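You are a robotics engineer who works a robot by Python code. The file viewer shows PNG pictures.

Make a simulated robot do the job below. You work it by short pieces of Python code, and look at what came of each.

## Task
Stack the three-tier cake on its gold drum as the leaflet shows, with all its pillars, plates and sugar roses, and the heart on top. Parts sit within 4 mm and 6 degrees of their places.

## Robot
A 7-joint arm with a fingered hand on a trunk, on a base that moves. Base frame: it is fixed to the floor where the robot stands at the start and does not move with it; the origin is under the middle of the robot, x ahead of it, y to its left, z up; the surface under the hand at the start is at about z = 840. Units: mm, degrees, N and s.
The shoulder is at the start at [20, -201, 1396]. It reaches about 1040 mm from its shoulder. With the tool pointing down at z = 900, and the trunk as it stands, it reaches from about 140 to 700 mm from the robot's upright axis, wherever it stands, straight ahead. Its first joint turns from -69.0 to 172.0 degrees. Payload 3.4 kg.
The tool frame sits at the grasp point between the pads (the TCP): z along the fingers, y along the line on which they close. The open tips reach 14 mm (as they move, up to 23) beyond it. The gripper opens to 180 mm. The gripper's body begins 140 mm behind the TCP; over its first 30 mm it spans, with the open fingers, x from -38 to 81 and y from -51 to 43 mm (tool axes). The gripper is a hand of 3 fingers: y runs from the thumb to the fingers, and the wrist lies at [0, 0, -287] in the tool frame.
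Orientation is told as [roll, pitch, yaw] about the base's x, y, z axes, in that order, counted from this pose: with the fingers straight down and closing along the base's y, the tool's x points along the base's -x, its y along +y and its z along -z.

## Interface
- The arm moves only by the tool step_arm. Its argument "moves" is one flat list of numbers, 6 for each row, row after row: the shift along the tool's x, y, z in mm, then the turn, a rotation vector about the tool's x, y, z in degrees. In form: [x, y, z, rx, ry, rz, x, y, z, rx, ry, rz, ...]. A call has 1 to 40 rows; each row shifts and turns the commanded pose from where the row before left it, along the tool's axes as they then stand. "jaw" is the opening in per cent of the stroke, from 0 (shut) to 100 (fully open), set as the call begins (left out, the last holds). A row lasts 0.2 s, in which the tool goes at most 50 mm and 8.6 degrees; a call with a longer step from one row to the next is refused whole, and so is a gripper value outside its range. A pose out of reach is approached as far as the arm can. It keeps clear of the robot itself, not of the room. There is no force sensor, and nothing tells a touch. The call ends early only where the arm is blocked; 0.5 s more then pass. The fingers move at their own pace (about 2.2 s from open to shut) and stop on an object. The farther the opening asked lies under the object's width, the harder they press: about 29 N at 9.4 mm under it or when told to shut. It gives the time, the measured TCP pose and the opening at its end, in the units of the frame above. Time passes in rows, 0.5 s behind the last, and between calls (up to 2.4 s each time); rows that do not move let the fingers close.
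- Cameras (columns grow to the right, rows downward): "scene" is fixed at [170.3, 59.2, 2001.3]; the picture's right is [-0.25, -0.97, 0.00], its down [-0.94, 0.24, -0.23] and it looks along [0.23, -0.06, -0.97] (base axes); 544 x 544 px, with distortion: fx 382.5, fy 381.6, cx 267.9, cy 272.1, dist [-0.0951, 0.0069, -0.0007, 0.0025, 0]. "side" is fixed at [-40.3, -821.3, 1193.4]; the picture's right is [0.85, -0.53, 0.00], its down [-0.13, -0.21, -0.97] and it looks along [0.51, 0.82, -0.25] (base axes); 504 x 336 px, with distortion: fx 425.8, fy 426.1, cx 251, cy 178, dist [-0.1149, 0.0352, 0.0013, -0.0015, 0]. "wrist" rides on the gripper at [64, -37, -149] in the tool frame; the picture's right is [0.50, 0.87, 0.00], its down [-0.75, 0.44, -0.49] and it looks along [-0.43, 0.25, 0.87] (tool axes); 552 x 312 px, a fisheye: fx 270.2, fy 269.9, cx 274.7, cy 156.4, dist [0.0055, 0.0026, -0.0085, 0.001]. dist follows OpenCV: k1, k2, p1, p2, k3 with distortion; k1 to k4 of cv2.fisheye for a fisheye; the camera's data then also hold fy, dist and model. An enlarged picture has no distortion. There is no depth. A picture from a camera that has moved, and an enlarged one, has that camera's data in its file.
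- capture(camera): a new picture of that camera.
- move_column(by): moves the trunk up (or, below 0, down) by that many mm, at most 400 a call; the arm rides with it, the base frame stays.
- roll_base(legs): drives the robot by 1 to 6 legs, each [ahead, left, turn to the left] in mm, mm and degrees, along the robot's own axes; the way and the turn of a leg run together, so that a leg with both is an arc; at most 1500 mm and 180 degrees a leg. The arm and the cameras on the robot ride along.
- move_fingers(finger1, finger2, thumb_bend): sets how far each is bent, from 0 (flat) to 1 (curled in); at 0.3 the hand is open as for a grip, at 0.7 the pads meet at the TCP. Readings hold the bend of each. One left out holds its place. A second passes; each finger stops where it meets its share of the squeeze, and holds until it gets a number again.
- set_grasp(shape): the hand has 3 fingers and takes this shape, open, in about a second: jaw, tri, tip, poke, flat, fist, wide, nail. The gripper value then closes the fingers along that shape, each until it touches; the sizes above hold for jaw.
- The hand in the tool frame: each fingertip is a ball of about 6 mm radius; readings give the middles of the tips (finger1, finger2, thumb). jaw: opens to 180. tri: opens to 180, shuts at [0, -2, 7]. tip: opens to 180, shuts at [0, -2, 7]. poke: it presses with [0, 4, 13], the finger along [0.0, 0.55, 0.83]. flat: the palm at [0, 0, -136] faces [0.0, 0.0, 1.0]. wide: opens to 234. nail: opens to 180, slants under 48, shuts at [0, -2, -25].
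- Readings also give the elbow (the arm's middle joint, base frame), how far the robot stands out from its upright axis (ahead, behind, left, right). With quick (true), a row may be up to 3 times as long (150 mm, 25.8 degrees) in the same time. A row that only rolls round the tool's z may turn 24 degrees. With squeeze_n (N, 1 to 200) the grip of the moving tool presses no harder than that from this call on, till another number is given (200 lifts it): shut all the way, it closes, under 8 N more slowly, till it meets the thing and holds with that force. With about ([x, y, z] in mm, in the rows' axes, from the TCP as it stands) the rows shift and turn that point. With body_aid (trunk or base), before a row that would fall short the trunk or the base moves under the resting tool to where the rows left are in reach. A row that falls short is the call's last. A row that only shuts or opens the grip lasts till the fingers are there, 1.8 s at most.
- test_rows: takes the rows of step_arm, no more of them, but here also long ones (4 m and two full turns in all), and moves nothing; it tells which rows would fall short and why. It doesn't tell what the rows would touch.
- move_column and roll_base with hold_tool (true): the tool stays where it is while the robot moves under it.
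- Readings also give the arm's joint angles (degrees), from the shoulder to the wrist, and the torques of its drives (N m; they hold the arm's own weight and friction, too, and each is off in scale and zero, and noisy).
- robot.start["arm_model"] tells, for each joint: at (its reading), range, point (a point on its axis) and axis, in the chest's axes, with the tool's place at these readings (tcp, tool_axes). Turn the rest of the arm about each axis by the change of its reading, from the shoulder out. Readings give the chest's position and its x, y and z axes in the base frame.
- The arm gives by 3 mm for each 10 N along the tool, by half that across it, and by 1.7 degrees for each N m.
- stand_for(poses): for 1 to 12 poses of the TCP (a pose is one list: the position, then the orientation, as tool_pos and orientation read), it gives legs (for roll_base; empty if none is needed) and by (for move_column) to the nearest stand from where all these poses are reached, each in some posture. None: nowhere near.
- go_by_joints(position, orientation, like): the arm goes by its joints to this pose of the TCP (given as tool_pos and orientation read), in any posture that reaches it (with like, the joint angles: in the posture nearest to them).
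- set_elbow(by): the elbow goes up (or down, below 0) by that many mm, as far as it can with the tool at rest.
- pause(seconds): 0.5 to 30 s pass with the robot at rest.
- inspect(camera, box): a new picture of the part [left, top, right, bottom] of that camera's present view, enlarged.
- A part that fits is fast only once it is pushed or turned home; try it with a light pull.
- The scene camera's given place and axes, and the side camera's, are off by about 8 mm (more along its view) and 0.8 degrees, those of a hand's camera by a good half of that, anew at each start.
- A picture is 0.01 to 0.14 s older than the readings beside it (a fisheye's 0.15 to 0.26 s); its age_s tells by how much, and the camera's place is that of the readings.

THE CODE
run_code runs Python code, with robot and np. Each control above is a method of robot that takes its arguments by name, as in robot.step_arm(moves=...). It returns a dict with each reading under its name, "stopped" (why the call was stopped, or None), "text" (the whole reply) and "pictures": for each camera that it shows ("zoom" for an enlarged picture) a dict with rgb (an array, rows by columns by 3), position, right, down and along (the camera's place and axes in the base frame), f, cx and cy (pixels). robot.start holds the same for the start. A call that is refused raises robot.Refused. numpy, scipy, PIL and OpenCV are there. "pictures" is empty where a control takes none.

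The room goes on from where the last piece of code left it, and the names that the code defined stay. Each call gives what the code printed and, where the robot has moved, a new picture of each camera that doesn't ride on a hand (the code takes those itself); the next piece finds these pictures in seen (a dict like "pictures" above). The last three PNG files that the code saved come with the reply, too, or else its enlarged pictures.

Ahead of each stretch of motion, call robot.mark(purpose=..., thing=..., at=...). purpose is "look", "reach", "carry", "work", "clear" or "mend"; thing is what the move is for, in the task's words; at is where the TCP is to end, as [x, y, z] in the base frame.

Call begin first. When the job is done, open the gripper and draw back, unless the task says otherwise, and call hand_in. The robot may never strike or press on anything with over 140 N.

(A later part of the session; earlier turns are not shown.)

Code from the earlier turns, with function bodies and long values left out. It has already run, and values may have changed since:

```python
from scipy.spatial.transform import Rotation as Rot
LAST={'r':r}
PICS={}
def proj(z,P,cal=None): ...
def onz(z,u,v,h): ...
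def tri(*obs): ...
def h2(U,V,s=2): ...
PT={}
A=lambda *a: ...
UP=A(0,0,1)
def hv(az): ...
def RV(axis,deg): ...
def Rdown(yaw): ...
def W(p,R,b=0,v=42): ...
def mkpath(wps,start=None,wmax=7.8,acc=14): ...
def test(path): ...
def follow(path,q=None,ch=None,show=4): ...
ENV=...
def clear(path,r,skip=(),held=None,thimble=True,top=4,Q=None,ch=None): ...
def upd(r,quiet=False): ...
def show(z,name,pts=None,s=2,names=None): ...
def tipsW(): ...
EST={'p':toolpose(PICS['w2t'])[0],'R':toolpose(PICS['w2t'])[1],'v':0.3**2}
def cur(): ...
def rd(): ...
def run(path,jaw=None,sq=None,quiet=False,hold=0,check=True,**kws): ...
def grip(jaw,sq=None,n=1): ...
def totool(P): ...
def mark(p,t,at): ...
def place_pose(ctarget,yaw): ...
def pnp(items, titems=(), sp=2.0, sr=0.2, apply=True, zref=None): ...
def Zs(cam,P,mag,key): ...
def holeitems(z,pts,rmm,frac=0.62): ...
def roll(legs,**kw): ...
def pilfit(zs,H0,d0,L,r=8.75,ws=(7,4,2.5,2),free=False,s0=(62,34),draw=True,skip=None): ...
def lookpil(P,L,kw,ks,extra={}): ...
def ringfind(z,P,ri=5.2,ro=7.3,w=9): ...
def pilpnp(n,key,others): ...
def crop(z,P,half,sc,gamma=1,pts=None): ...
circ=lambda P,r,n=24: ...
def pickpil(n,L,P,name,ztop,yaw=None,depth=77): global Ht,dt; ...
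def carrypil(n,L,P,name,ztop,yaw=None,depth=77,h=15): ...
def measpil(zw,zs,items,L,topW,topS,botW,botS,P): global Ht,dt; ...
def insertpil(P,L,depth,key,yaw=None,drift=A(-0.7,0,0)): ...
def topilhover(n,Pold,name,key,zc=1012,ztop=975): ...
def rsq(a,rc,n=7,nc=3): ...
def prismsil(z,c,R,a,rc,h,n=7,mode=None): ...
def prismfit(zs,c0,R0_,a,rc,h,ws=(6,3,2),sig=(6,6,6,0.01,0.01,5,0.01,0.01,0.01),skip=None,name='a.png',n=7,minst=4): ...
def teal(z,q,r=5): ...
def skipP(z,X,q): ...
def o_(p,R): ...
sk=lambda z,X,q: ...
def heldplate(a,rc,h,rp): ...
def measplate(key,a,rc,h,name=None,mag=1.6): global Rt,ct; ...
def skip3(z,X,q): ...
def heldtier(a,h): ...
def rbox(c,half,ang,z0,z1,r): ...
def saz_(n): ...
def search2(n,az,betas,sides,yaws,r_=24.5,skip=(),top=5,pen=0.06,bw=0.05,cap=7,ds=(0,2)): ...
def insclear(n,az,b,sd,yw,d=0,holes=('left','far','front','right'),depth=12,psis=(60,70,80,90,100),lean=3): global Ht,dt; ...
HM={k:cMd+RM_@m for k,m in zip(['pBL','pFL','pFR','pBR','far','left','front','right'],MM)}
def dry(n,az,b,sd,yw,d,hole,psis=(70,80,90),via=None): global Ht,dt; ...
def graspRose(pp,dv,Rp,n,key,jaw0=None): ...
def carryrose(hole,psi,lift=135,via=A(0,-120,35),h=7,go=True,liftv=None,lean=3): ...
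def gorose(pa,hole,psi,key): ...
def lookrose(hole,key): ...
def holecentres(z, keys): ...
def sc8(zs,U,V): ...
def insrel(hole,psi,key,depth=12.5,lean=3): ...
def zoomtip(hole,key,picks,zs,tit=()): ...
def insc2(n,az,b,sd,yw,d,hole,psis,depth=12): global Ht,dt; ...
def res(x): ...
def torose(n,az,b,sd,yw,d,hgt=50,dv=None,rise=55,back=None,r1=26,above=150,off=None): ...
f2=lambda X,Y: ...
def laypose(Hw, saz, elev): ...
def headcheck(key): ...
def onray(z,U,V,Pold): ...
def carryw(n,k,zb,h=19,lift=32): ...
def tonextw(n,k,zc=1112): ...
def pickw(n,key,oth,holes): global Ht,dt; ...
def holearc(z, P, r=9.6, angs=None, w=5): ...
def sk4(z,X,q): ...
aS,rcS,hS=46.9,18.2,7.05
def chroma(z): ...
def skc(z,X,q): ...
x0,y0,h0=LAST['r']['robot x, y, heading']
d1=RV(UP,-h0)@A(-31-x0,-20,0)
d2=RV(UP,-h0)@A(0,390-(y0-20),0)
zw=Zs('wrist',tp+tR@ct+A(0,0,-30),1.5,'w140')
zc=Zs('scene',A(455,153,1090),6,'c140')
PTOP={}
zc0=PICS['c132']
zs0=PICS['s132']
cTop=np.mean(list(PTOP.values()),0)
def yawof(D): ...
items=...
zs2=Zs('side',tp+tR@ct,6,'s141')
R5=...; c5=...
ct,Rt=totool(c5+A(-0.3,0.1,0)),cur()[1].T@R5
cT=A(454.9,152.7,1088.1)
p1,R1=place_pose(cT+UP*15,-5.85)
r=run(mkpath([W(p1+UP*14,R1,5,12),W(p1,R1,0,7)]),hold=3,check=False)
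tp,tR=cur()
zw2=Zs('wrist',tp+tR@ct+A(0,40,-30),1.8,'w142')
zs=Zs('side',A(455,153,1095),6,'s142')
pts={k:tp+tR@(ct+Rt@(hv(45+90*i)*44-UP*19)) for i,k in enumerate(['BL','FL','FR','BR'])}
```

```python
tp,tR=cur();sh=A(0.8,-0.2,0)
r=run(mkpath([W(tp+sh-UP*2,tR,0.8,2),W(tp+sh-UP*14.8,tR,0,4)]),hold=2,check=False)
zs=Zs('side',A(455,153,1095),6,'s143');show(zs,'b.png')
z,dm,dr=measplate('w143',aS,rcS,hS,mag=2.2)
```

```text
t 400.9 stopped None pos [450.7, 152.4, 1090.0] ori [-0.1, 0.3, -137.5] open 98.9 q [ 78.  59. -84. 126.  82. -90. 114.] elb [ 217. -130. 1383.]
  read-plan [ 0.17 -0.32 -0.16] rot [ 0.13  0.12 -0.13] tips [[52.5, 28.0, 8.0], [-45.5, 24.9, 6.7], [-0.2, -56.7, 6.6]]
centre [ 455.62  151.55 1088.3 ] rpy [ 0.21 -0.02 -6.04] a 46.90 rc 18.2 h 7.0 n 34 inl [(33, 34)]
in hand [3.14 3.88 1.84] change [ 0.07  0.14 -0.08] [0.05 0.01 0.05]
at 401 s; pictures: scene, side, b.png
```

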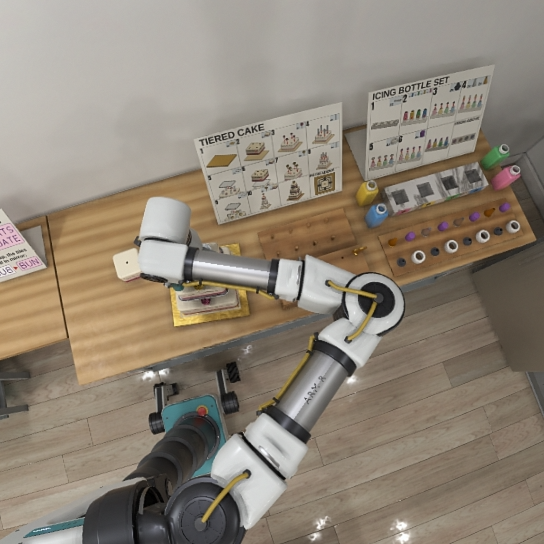

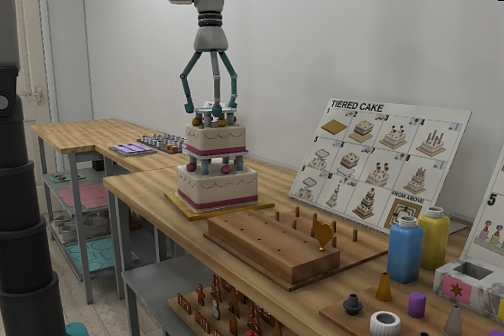

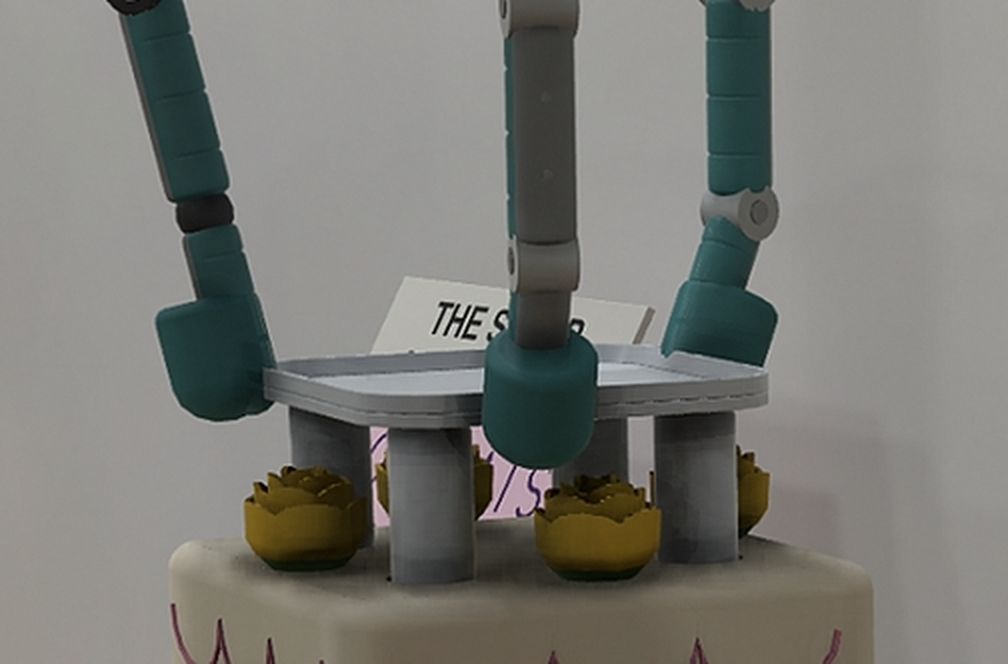

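```python
zc=Zs('scene',A(568,368,880),6,'c144');show(zc,'b.png',{'Sh':PT['Sh']})
pics=[PICS['w99'],PICS['w123']]
zc0=PICS['c103']
def sk5(z,X,q): return teal(z,q,3)
cU,RU,aU,rcU,hU=prismfit([PICS['w100'],PICS['w123'],PICS['w106']],A(568,367.8,897.5),RV(UP,5),39.5,12,55,ws=(6,3,2),sig=(3,3,0.01,0.01,0.01,4,2,4,0.01),skip=sk5)
```

```text
centre [569.29 367.92 897.5 ] rpy [-0.   -0.    4.82] a 37.32 rc 7.5 h 55.0 n 106 inl [(33, 40), (19, 40), (18, 26)]
at 401 s; pictures: b.png, a.png
```

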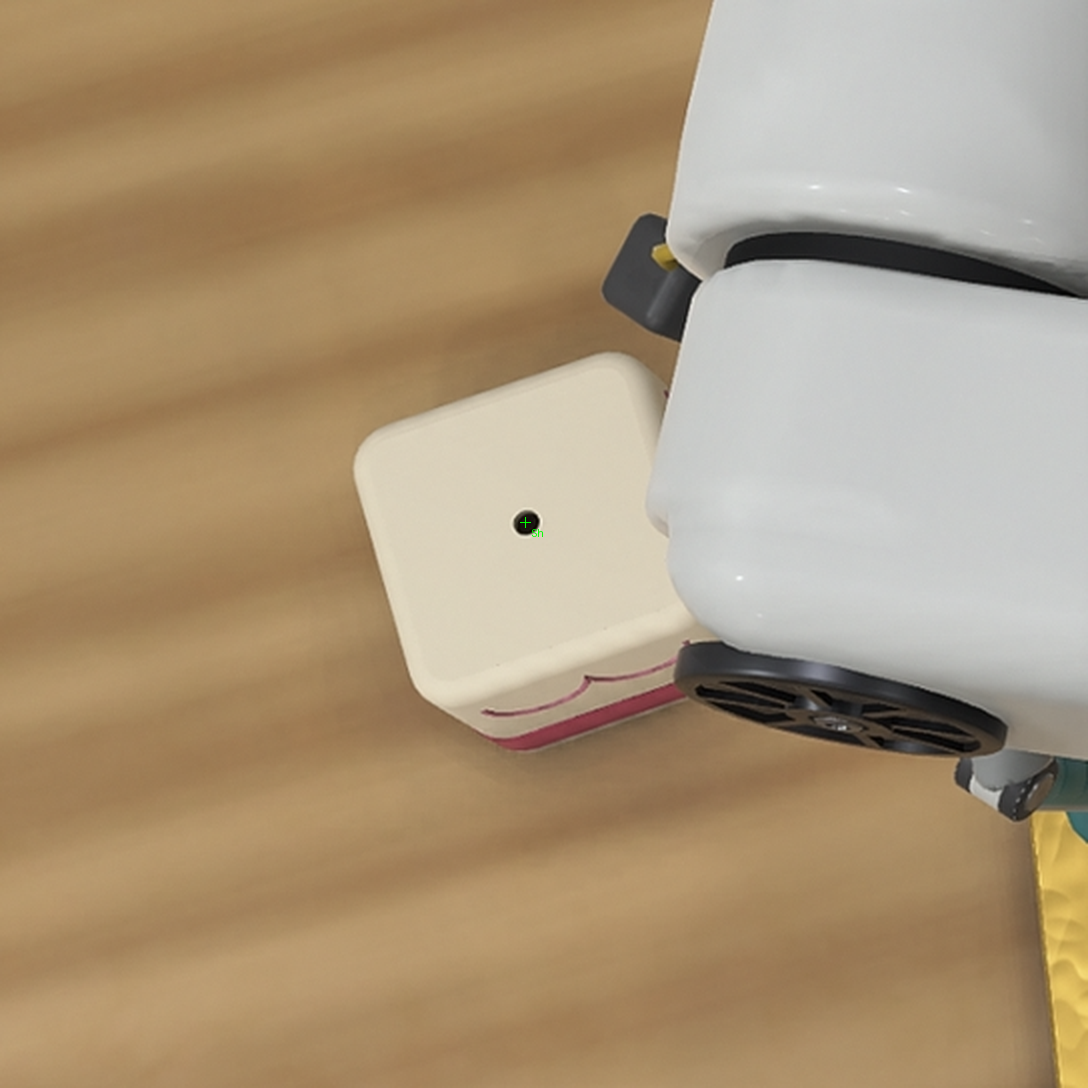

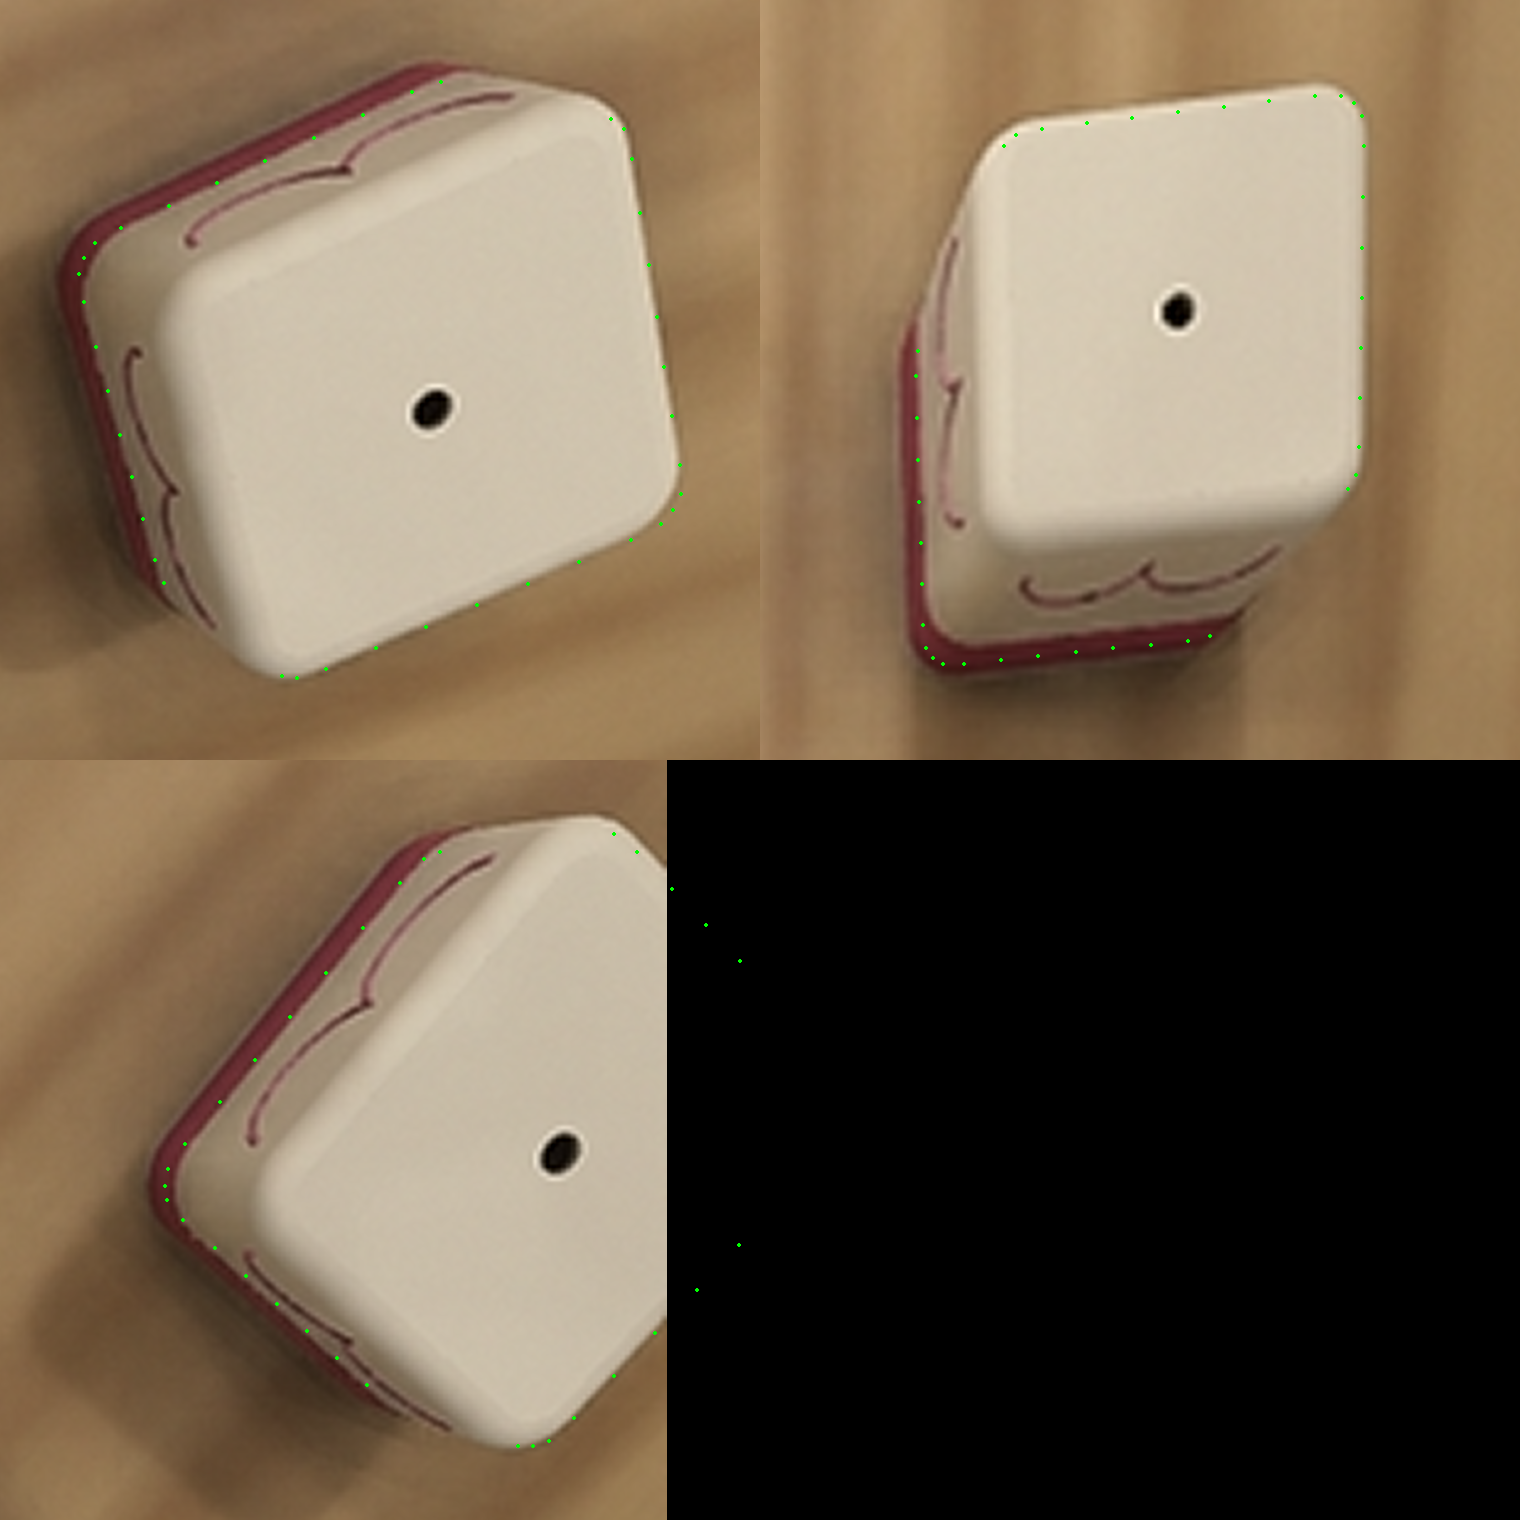

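```python
ENV['plateS']=rbox(A(455.3,152.2,0),(46.9,46.9),-6,1081,1088.2,3)
aU0=4.8;sU=5.7;cU=A(568,367.8,900.1)
pU=A(*(cU[:2]+sU*hv(aU0+135)[:2]),878+7.3);RUg=Rdown(aU0-135)
tp,tR=cur();hov=pU+A(0,0,48)
pa=mkpath([W(tp+A(0,0,32),tR,14,22),W(A(hov[0]-10,hov[1]-10,tp[2]+30),RUg,90,42),W(hov,RUg,0,25)])
Q=np.array(follow(pa,show=0));print(len(pa),clear(pa[2:],66,thimble=False,Q=Q[2:],top=5),test(pa),np.round(Q[-1]))
print(clear([(pU,RUg)],66,thimble=False),clear([(pU,RUg)],52,thimble=False))
```

```text
16 [(19.4, 'plateS', 'f1_0', 2), (23.8, 'top', 'f2_0', 13), (28.2, 'wpBL', 'f1_0', 3), (32.4, 'wpFL', 'f2_0', 0), (32.9, 'wpFR', 'f1_0', 0)] every row is in reach [ 73.  20. -97.  86.  75. -76. 109.]
[(9.4, 'top', 'f2_0', 0), (31.3, 'table', 'f0_0', 0), (47.8, 'drum', 'f1_0', 0), (59.6, 'big', 'f1_1', 0)] [(-4.5, 'top', 'f2_0', 0), (31.3, 'table', 'f0_0', 0), (60.4, 'drum', 'f1_0', 0), (67.7, 'big', 'f1_1', 0)]
at 401 s; pictures: scene, side
```

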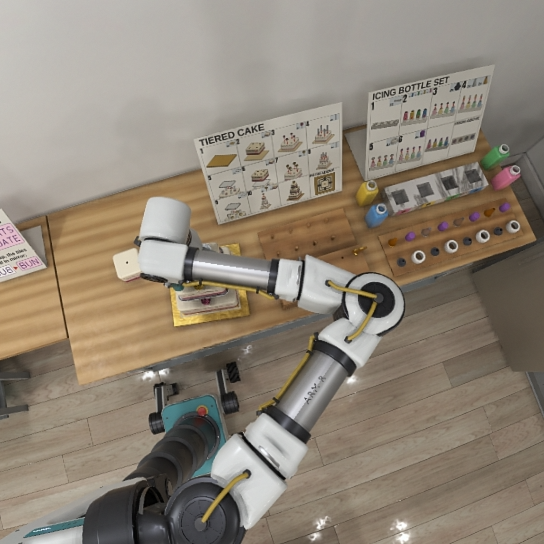

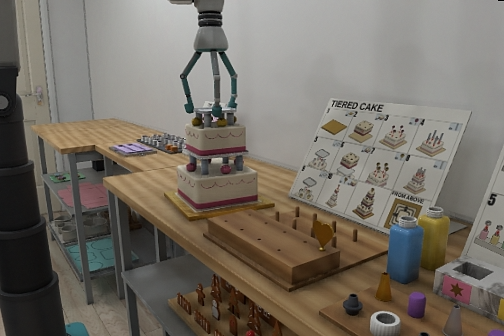

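```python
mark('clear','small plate',tp+A(0,0,32))
grip(118/2.34)
mark('reach','top tier',pU)
r=run(pa,hold=3)
print(r['elbow'])
zw=Zs('wrist',cU+A(0,0,-15),2.4,'w145');zs=Zs('side',A(455,153,1080),6,'s145');zc=Zs('scene',A(455,153,1080),6,'c145')
X=np.array([cU+RV(UP,aU0)@x for x in rsq(39.5,12,3,1)[0]])
show(zw,'a.png',{'Sh':cU,**{str(i):x-UP*59.5 for i,x in enumerate(X)}});show(zs,'b.png');show(zc,'c.png')
```

```text
grip: t 402.5 open 119.6 tips [[56.9, 33.6, 7.5], [-57.1, 31.9, 7.2], [-0.3, -64.7, 7.3]] pos [450.8, 152.3, 1089.8] None
t 406.1 stopped None pos [563.4, 372.5, 932.5] ori [0.1, -0.1, -130.1] open 119.6 q [ 70.  20. -93.  86.  72. -79. 109.] elb [ 343.   88. 1296.]
  read-plan [-0.25  1.02 -0.8 ] rot [-0.14 -0.01  0.1 ] tips [[56.9, 33.6, 7.5], [-57.1, 31.9, 7.2], [-0.3, -64.7, 7.3]]
[343.0, 88.0, 1296.3]
at 406 s; pictures: scene, side, a.png, b.png, c.png
```

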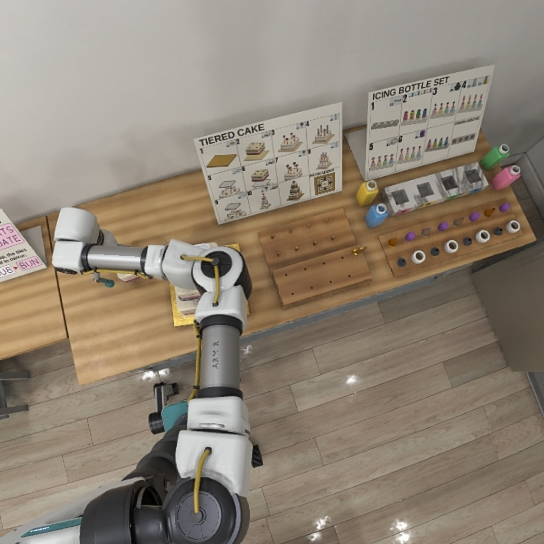

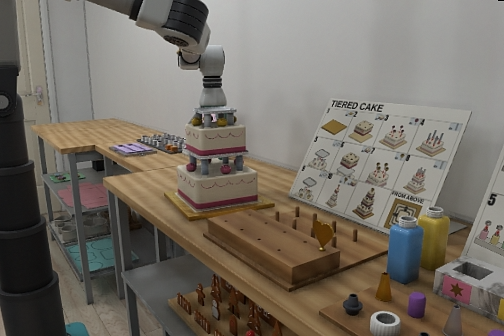

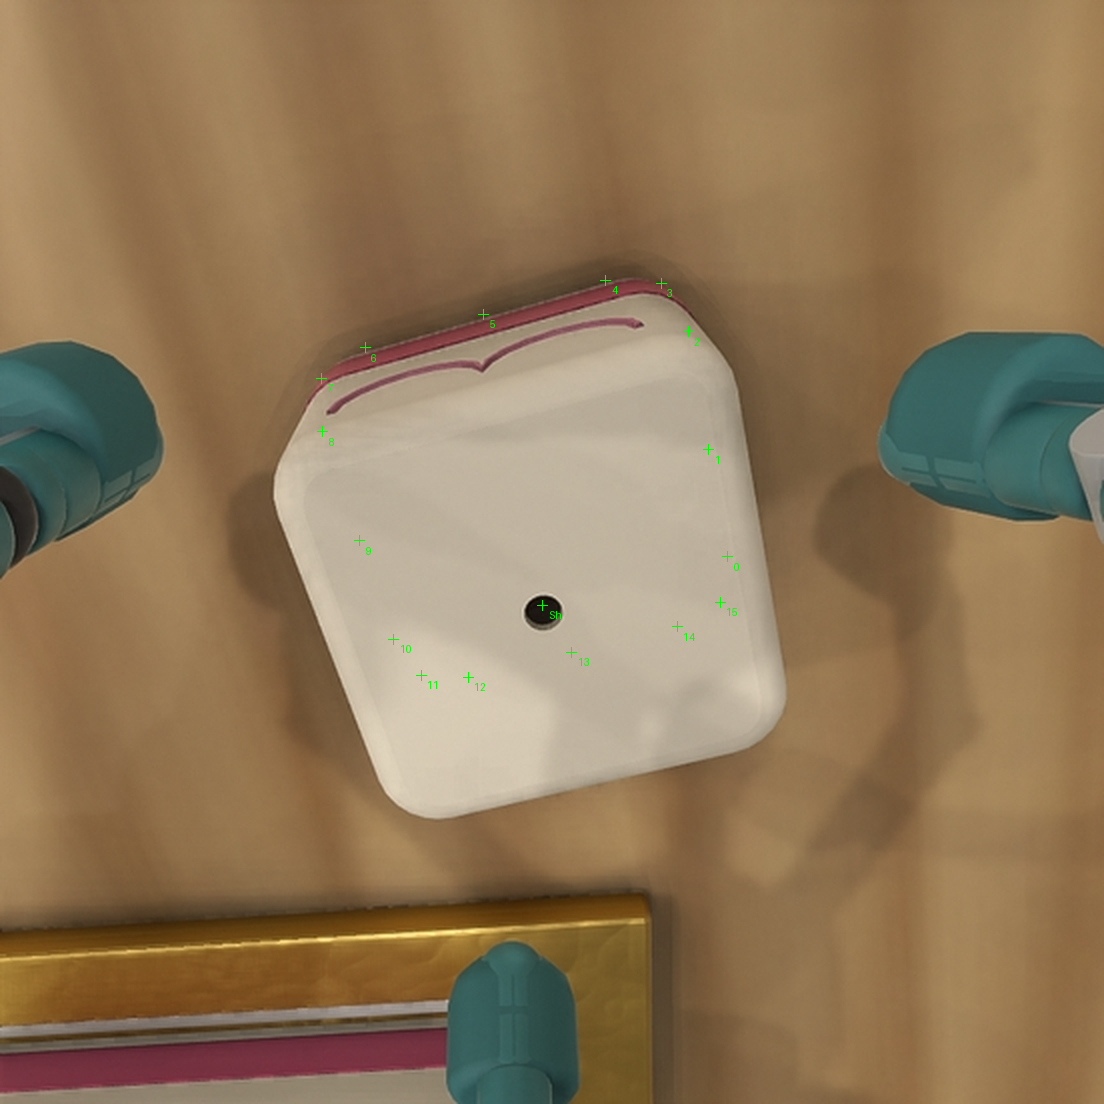

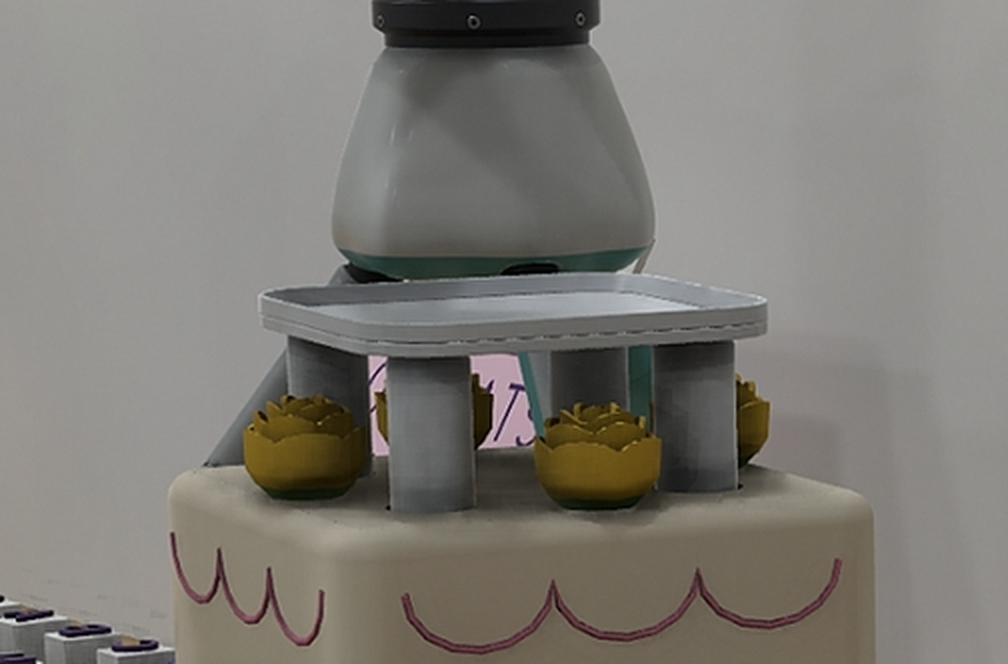

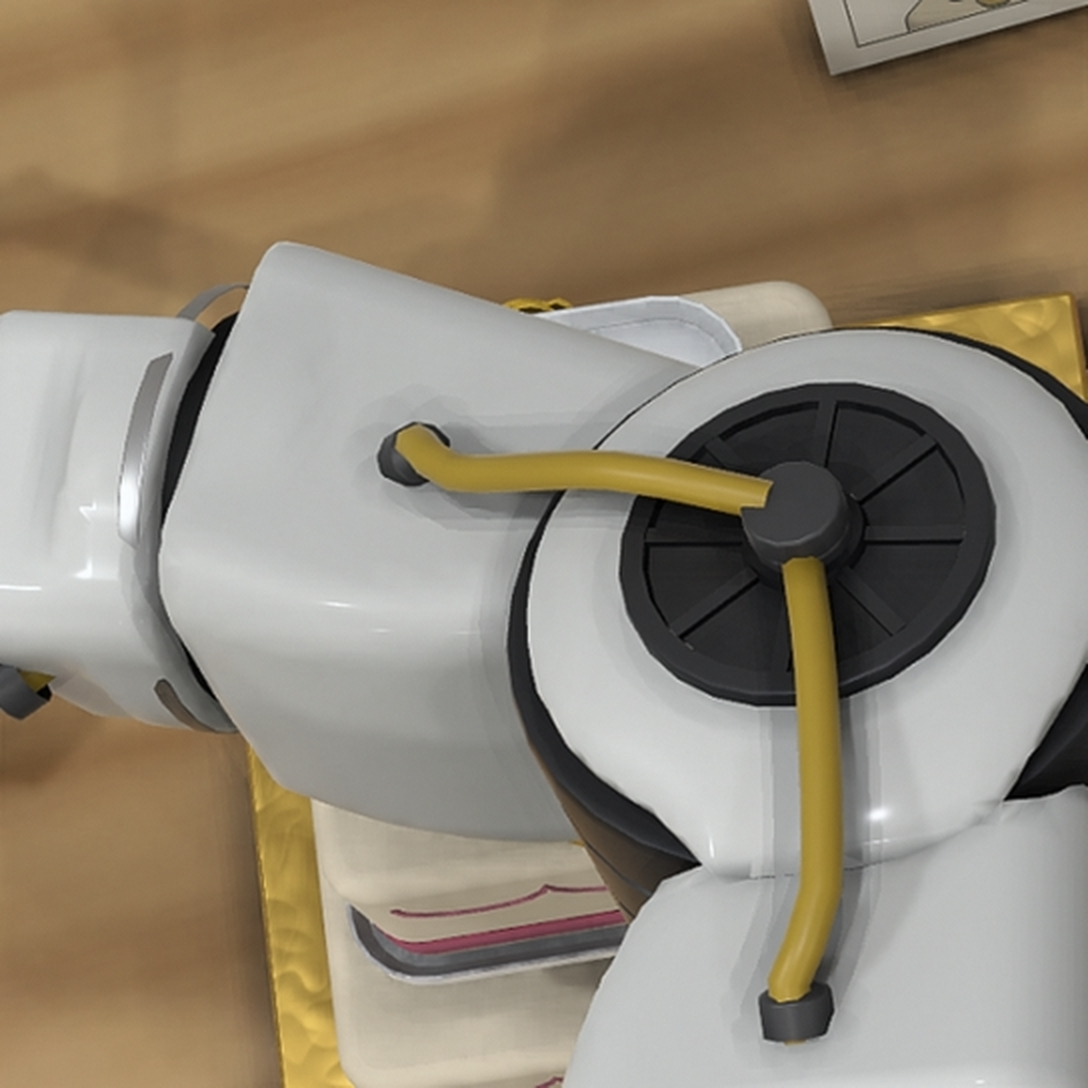

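```python
zw=PICS['w145']
pnp([(zw,cU,*h2(543.5,612)),(zw,PT['dBL'],*h2(647,917))],sp=2,sr=0.15)
def sk6(z,X,q): return teal(z,q,3) or X[2]<870
cf,Rf,af,rcf,_=prismfit([zw],cU-UP*3.2,RV(UP,aU0),39.2,12,55,ws=(6,3,2),sig=(0.5,0.5,0.01,0.01,0.01,4,2,4,0.01),skip=sk6)
aU0=Rot.from_matrix(Rf).as_euler('xyz',degrees=True)[2]
cd=(af-rcf)*1.414+rcf+0.4;sU=(cd+6-(af+0.4+6)/0.966)/1.732;print(aU0,cd,sU,cd+6-sU)
pU=A(*(cU[:2]+sU*hv(aU0+135)[:2]),877+7.3);RUg=Rdown(aU0-135)
mark('reach','top tier',pU)
if abs(aU0-4.8)<2 and 4<sU<7.5:
    r=run(mkpath([W(pU+UP*32,RUg,6,14),W(pU,RUg,0,13)]),check=False)
    r=grip(0,20,n=2)
    zw=Zs('wrist',cU+A(0,0,-15),2.0,'w146');show(zw,'b.png',{'Sh':cU,**tipsW()})
```

```text
pnp fix [ 0.14  3.33  4.85 -0.18  0.01 -0.07] res px [0.6 0.9] pose [563.22 375.58 937.23]
centre [567.85 367.81 896.9 ] rpy [-0.    0.    4.92] a 40.55 rc 12.0 h 55.0 n 30 inl [(30, 30)]
4.919351318919305 52.78937494272339 5.878877654630524 52.91049728809287
t 407.6 stopped None pos [564.0, 367.8, 879.5] ori [-0.3, 0.3, -130.1] open 119.6 q [ 66.  18. -94.  80.  69. -75. 106.] elb [ 336.   96. 1269.]
  read-plan [ 0.5  -3.79 -4.8 ] rot [ 0.42  0.04 -0.02] tips [[56.9, 33.6, 7.5], [-57.1, 31.9, 7.2], [-0.3, -64.7, 7.3]]
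grip: t 409.8 open 83.9 tips [[42.5, 25.4, 7.0], [-39.0, 23.6, 7.4], [0.0, -49.5, 5.9]] pos [563.9, 367.6, 879.0] None
at 410 s; pictures: scene, side, a.png, b.png
```

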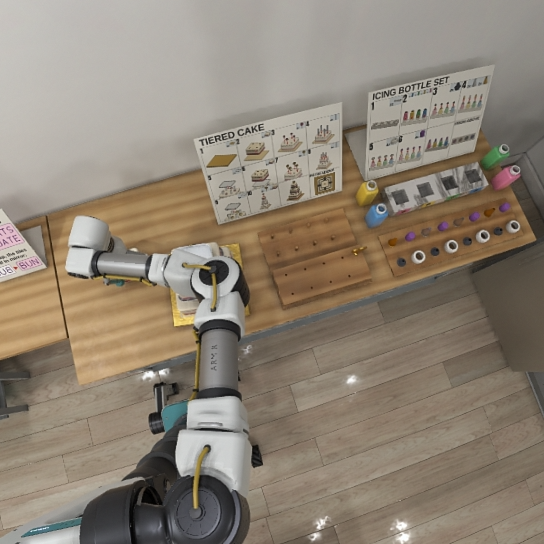

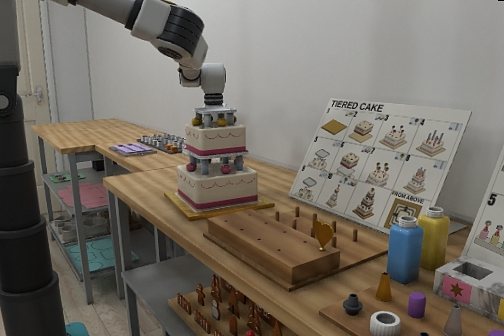

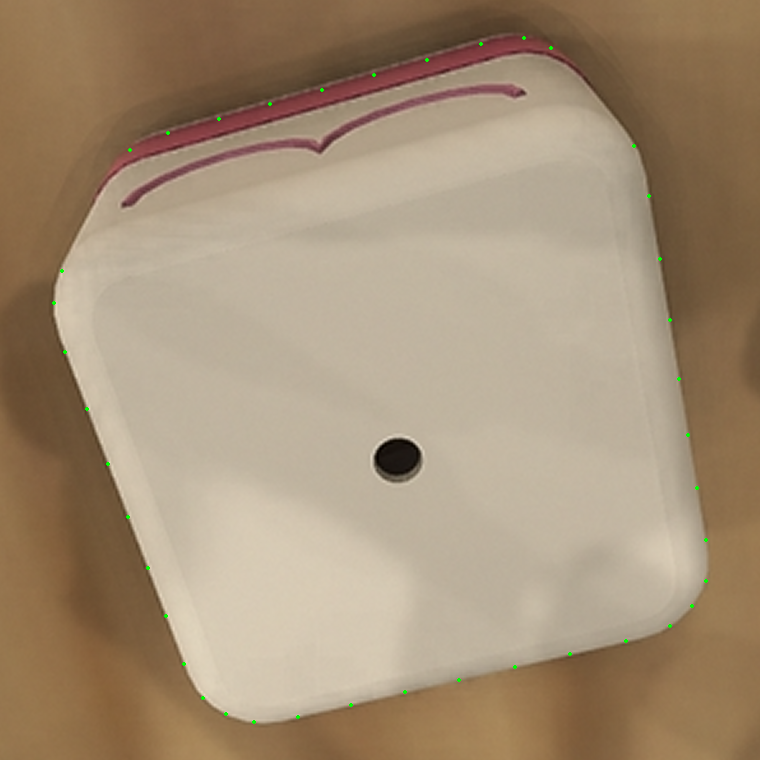

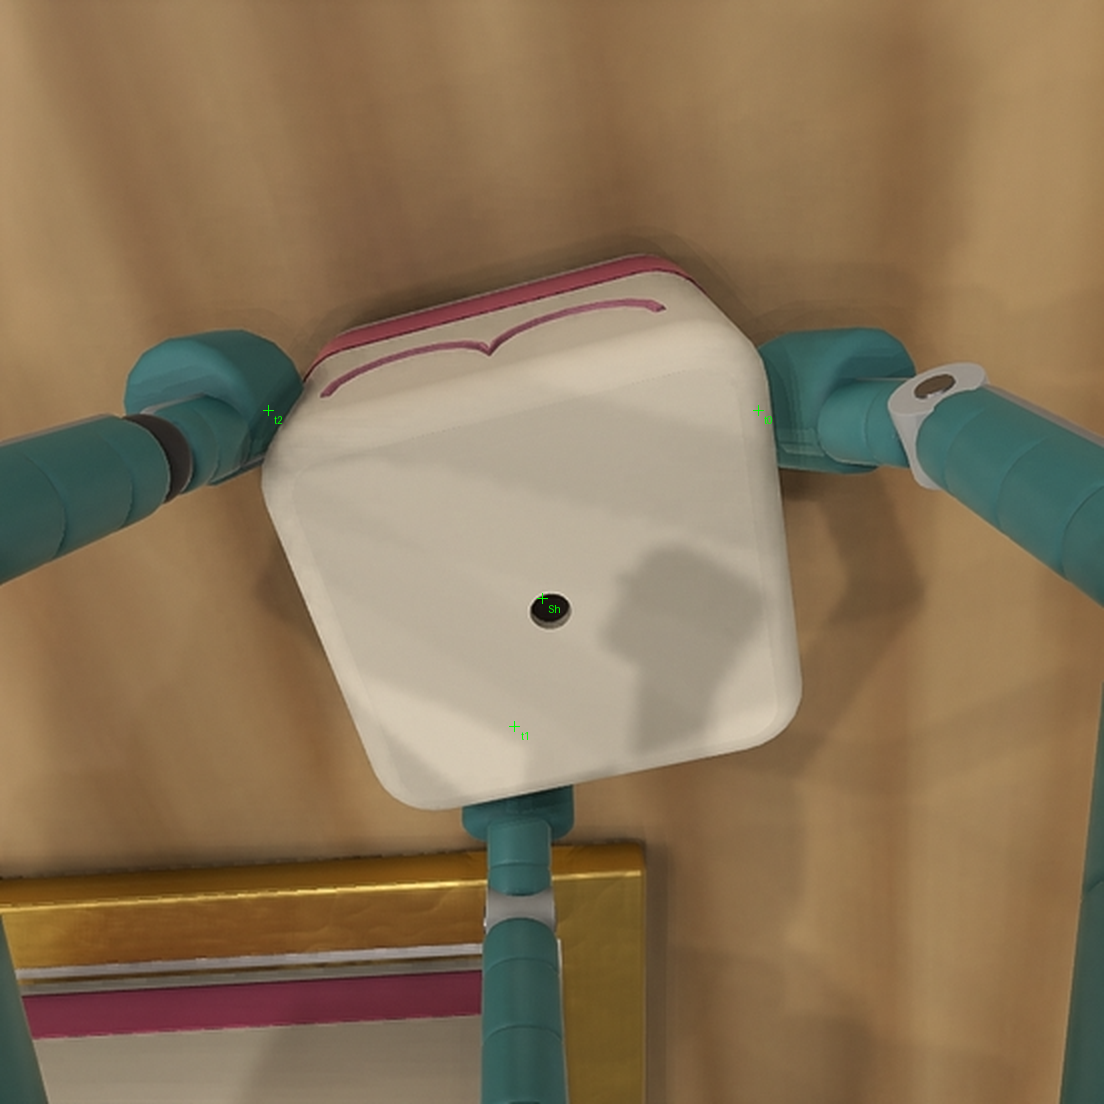

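```python
zw=PICS['w146'];print(cur()[0],zw['cp'],rd()[0])
EST['p'],EST['R']=(zw['cp']+rd()[0])/2,rd()[1];EST['v']=0.5
def meastier(key,name='a.png',zs=None,ws=(8,4,2),first=False):
    global ct,Rt
    tp,tR=cur();z=Zs('wrist',tp+tR@ct-UP*10,2.0,key);tp,tR=cur();c0=tp+tR@ct;R0_=tR@Rt
    hx=holeitems(z,[c0],3.3)[0];c0=onz(z,hx[2],hx[3],c0[2])
    c,R,*_=prismfit([z]+([zs] if zs else []),c0-R0_[:,2]*3.2,R0_,39.4,12,56.6,ws=ws,sig=(3,3,3,0.6,0.6,3,0.01,0.01,0.01),skip=lambda z,X,q:teal(z,q,3) or (z['cam']=='wrist' and X[2]<c0[2]-30),name=name)
    c=c+R[:,2]*3.2;print('hole res px',proj(z,c)-hx[2:],'top',c)
    old=ct;ct,Rt=tR.T@(c-tp),tR.T@R;print('in hand',ct,'change',ct-old);return z
ct=totool(cU);Rt=cur()[1].T@RV(UP,4.9)
z=meastier('w147')
ENV.pop('top',None)
cTop_=A(455.0,152.6,1144.0)
tp,tR=cur();p1,R1=place_pose(cTop_+UP*12,-5.85)
pa=mkpath([W(tp+A(0,0,25),tR,10,14),W(A(tp[0]-10,tp[1]-10,p1[2]+18),tR,80,40),W(p1+UP*18,R1,14,35),W(p1,R1,0,10)])
Q=np.array(follow(pa,show=0));print(len(pa),clear(pa[2:],50,held=heldtier(39.5,60),thimble=True,Q=Q[2:],top=5),test(pa))
```

```text
[563.48 367.38 880.06] [563.17 367.12 880.39] [563.9 367.6 879. ]
centre [568.87 366.08 897.17] rpy [-0.68  0.11  3.99] a 39.40 rc 12.0 h 56.6 n 24 inl [(24, 24)]
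hole res px [-0.29 -0.77] top [568.87 366.12 900.37]
in hand [  2.62   4.84 -20.67] change [-0.71  1.75 -0.28]
17 [(7.8, 'plateS', 'held', 14), (15.0, 'wpBL', 'held', 14), (15.0, 'wpBR', 'held', 14), (15.0, 'wpFL', 'held', 14), (15.0, 'wpFR', 'held', 14)] every row is in reach
at 410 s; pictures: scene, side, a.png
```

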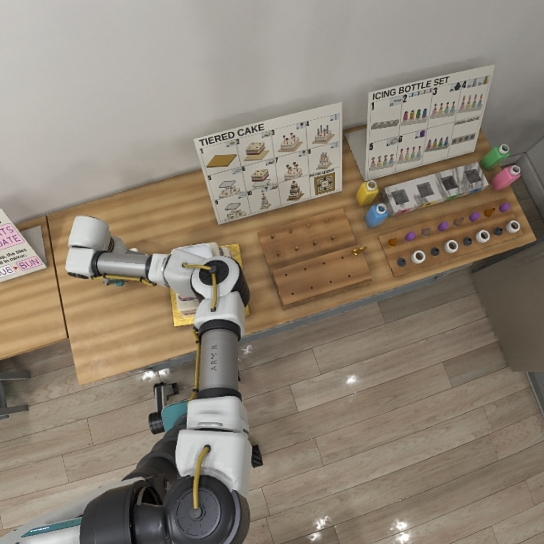

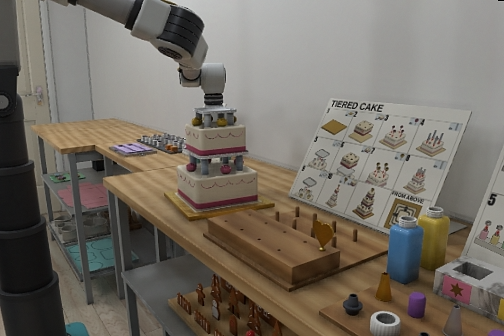

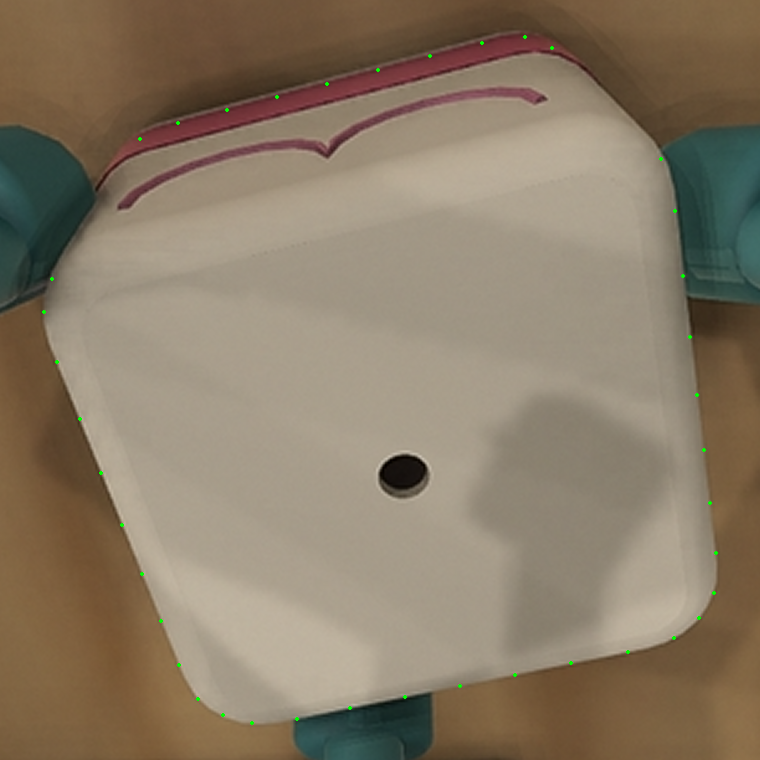

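```python
Rt=cur()[1].T@RV(UP,4.0)
mark('carry','top tier',place_pose(cTop_,-5.85)[0])
tp,tR=cur()
r=run(mkpath([W(tp+A(0,0,20),tR,0,10)]),check=False,hold=1)
ct0=ct.copy();Rt0=Rt.copy();z=meastier('w148',name=None)
if np.linalg.norm(ct-ct0)<3.5:
    Rt=Rt0@RV(UP,Rot.from_matrix(Rt0.T@Rt).as_euler('xyz',degrees=True)[2])
    tp,tR=cur();p1,R1=place_pose(cTop_+UP*13,-5.85)
    pa=mkpath([W(A(tp[0]-6,tp[1]-6,p1[2]+18),tR,80,40),W(p1+UP*18,R1,14,35),W(p1,R1,0,10)])
    print(clear(pa[2:],50,held=heldtier(39.5,60),thimble=True,top=2))
    r=run(pa,hold=3)
    zw=Zs('wrist',A(455,175,1080),1.6,'w149');zs=Zs('side',A(455,153,1105),6,'s149')
    tp,tR=cur();X=np.array([tp+tR@(ct+Rt@(x-UP*60)) for x in rsq(39.5,12,3,1)[0]])
    show(zw,'a.png',{'dFL':PT['dFL'],'dBL':PT['dBL'],'left':HM['left']+A(0,-0.8,19),'h':tp+tR@ct});show(zs,'b.png',{str(i):x for i,x in enumerate(X)})
```

```text
t 411.0 stopped None pos [563.9, 367.1, 899.2] ori [-0.2, 0.3, -130.1] open 84.0 q [ 68.  19. -94.  83.  70. -76. 107.] elb [ 339.   92. 1285.]
  read-plan [ 0.37 -0.26 -0.5 ] rot [0.06 0.08 0.2 ] tips [[42.7, 24.9, 6.8], [-39.0, 23.6, 7.4], [-0.4, -49.9, 6.7]]
centre [569.54 366.54 916.81] rpy [-0.39  0.37  4.36] a 39.40 rc 12.0 h 56.6 n 24 inl [(23, 24)]
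hole res px [-0.28 -0.75] top [569.56 366.56 920.01]
in hand [  2.93   4.54 -20.42] change [ 0.32 -0.3   0.25]
[(8.8, 'plateS', 'held', 14), (16.0, 'wpBL', 'held', 14)]
t 414.8 stopped None pos [449.5, 154.0, 1136.7] ori [0.1, -0.2, -140.1] open 84.2 q [ 82.  59. -80. 126.  88. -95. 118.] elb [ 220. -126. 1397.]
  read-plan [-0.41 -0.32  0.13] rot [-0.47  0.26  0.31] tips [[43.2, 24.1, 7.6], [-37.4, 22.3, 7.1], [-0.9, -51.2, 5.7]]
at 415 s; pictures: scene, side, a.png, b.png
```

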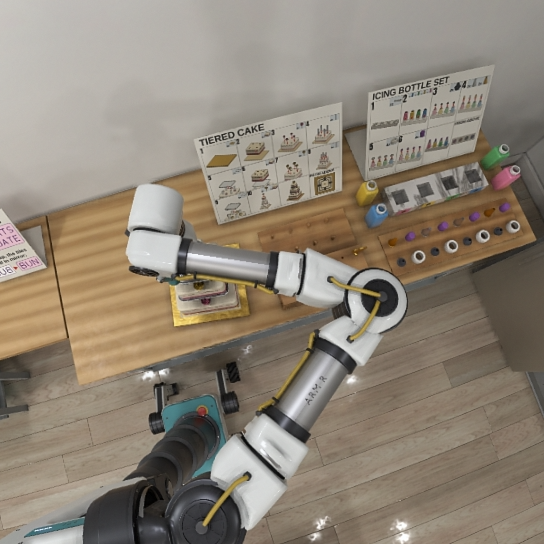

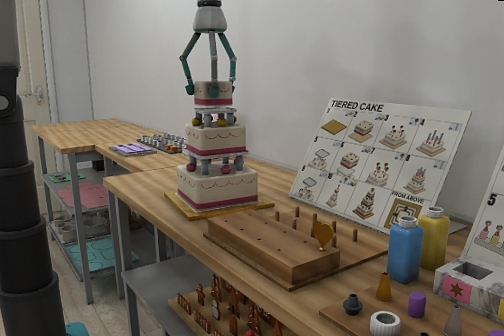

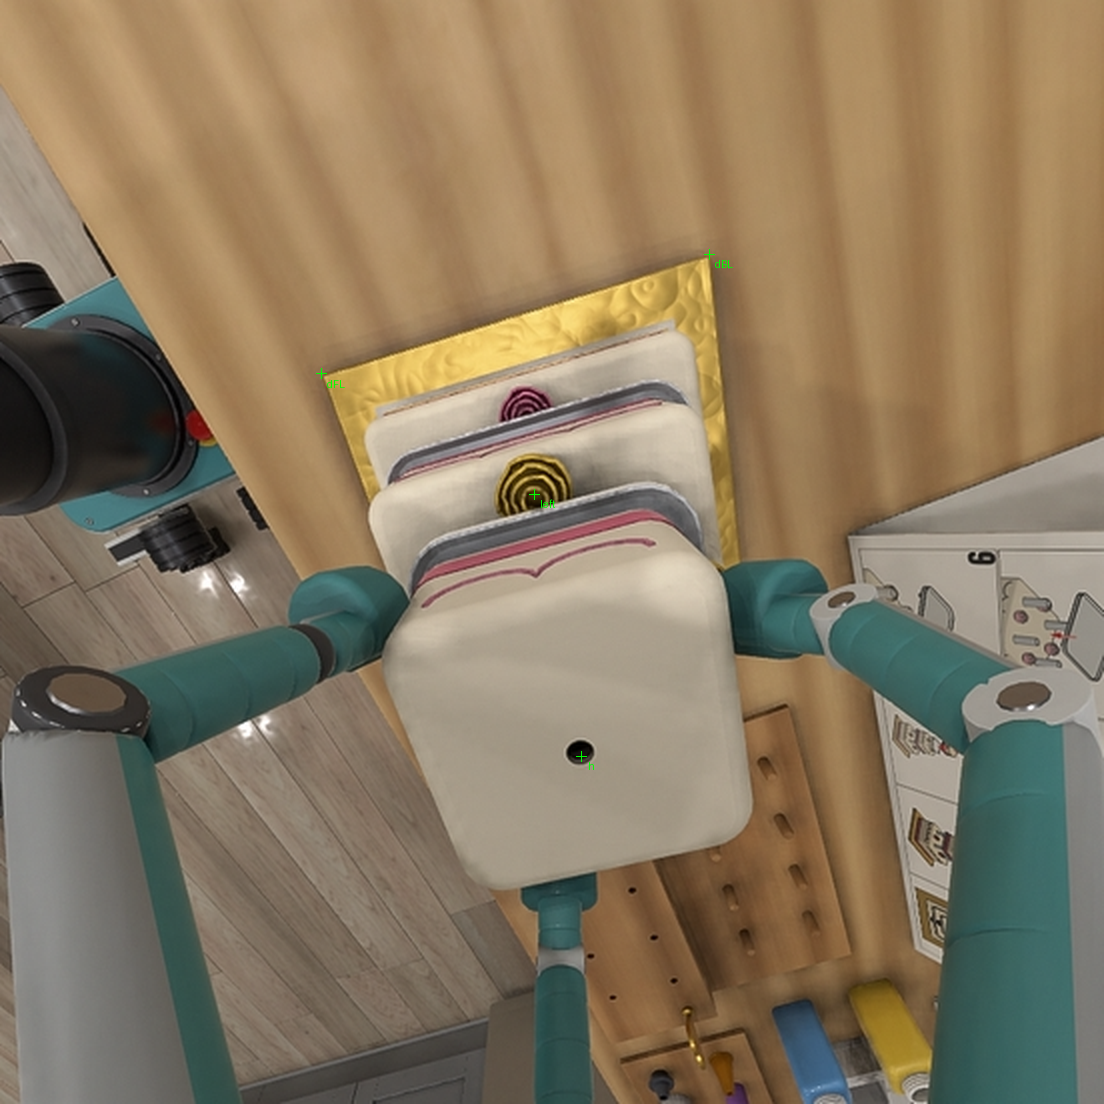

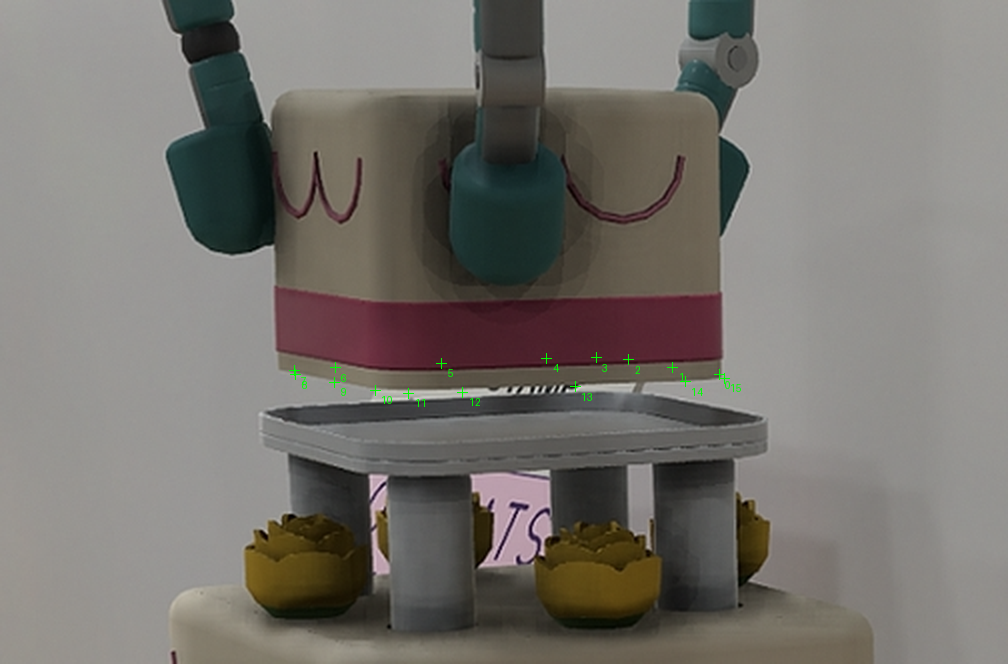

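```python
zw=PICS['w149'];zs=PICS['s149']
items=[(zw,PT['dFL'],*h2(324,376)),(zw,PT['dBL'],*h2(709,257)),(zw,HM['left']+A(0,-0.8,19),*h2(534,496))]+holeitems(zw,[PT[k] for k in ['hb1','hb2','hb3','hf2','hf3']],3.5)
pnp(items,sp=2)
zw3=Zs('wrist',A(455,175,1110),2.4,'w150')
# plate
cP2,RP2,*_=prismfit([zw3,PICS['s145']],A(455.2,152.4,1088.1),RV(UP,-6),aS,rcS,hS,ws=(5,3,2),sig=(3,3,1,0.01,0.01,2,0.01,0.01,0.01),skip=lambda z,X,q:(z['cam']=='wrist' and (X[1]<190 or teal(z,q,3))),name='c.png',minst=2.5)
tp,tR=cur();c0=tp+tR@ct;R0_=tR@Rt
hx=holeitems(zw3,[c0],3.3)[0]
c,R,*_=prismfit([zw3,zs],c0-R0_[:,2]*2.5+A(-1.5,1,0.5),R0_,39.5,12,57.3,ws=(6,3,2),sig=(3,3,3,2,2,3,0.01,0.01,0.01),skip=lambda z,X,q:teal(z,q,3) or (z['cam']=='side' and X[2]>1130),minst=2.5)
print(c+R[:,2]*2.5,'bottom',c-R[:,2]*57.3,proj(zw3,c+R[:,2]*2.5)-hx[2:])
```

```text
pnp fix [0.37 0.44 0.99 0.15 0.03 0.06] res px [0.5 0.2 0.1 0.  0.2 0.1 0.3 0.2] pose [ 450.24  154.53 1137.46]
centre [ 455.58  151.68 1088.34] rpy [-0.    0.   -5.89] a 46.90 rc 18.2 h 7.0 n 51 inl [(10, 11), (34, 40)]
centre [ 455.27  154.23 1154.64] rpy [-0.08  0.46 -5.54] a 39.50 rc 12.0 h 57.3 n 52 inl [(32, 33), (17, 19)]
[ 455.29  154.23 1157.14] bottom [ 454.8   154.19 1097.35] [-0.47 -1.35]
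at 415 s; pictures: c.png, a.png
```

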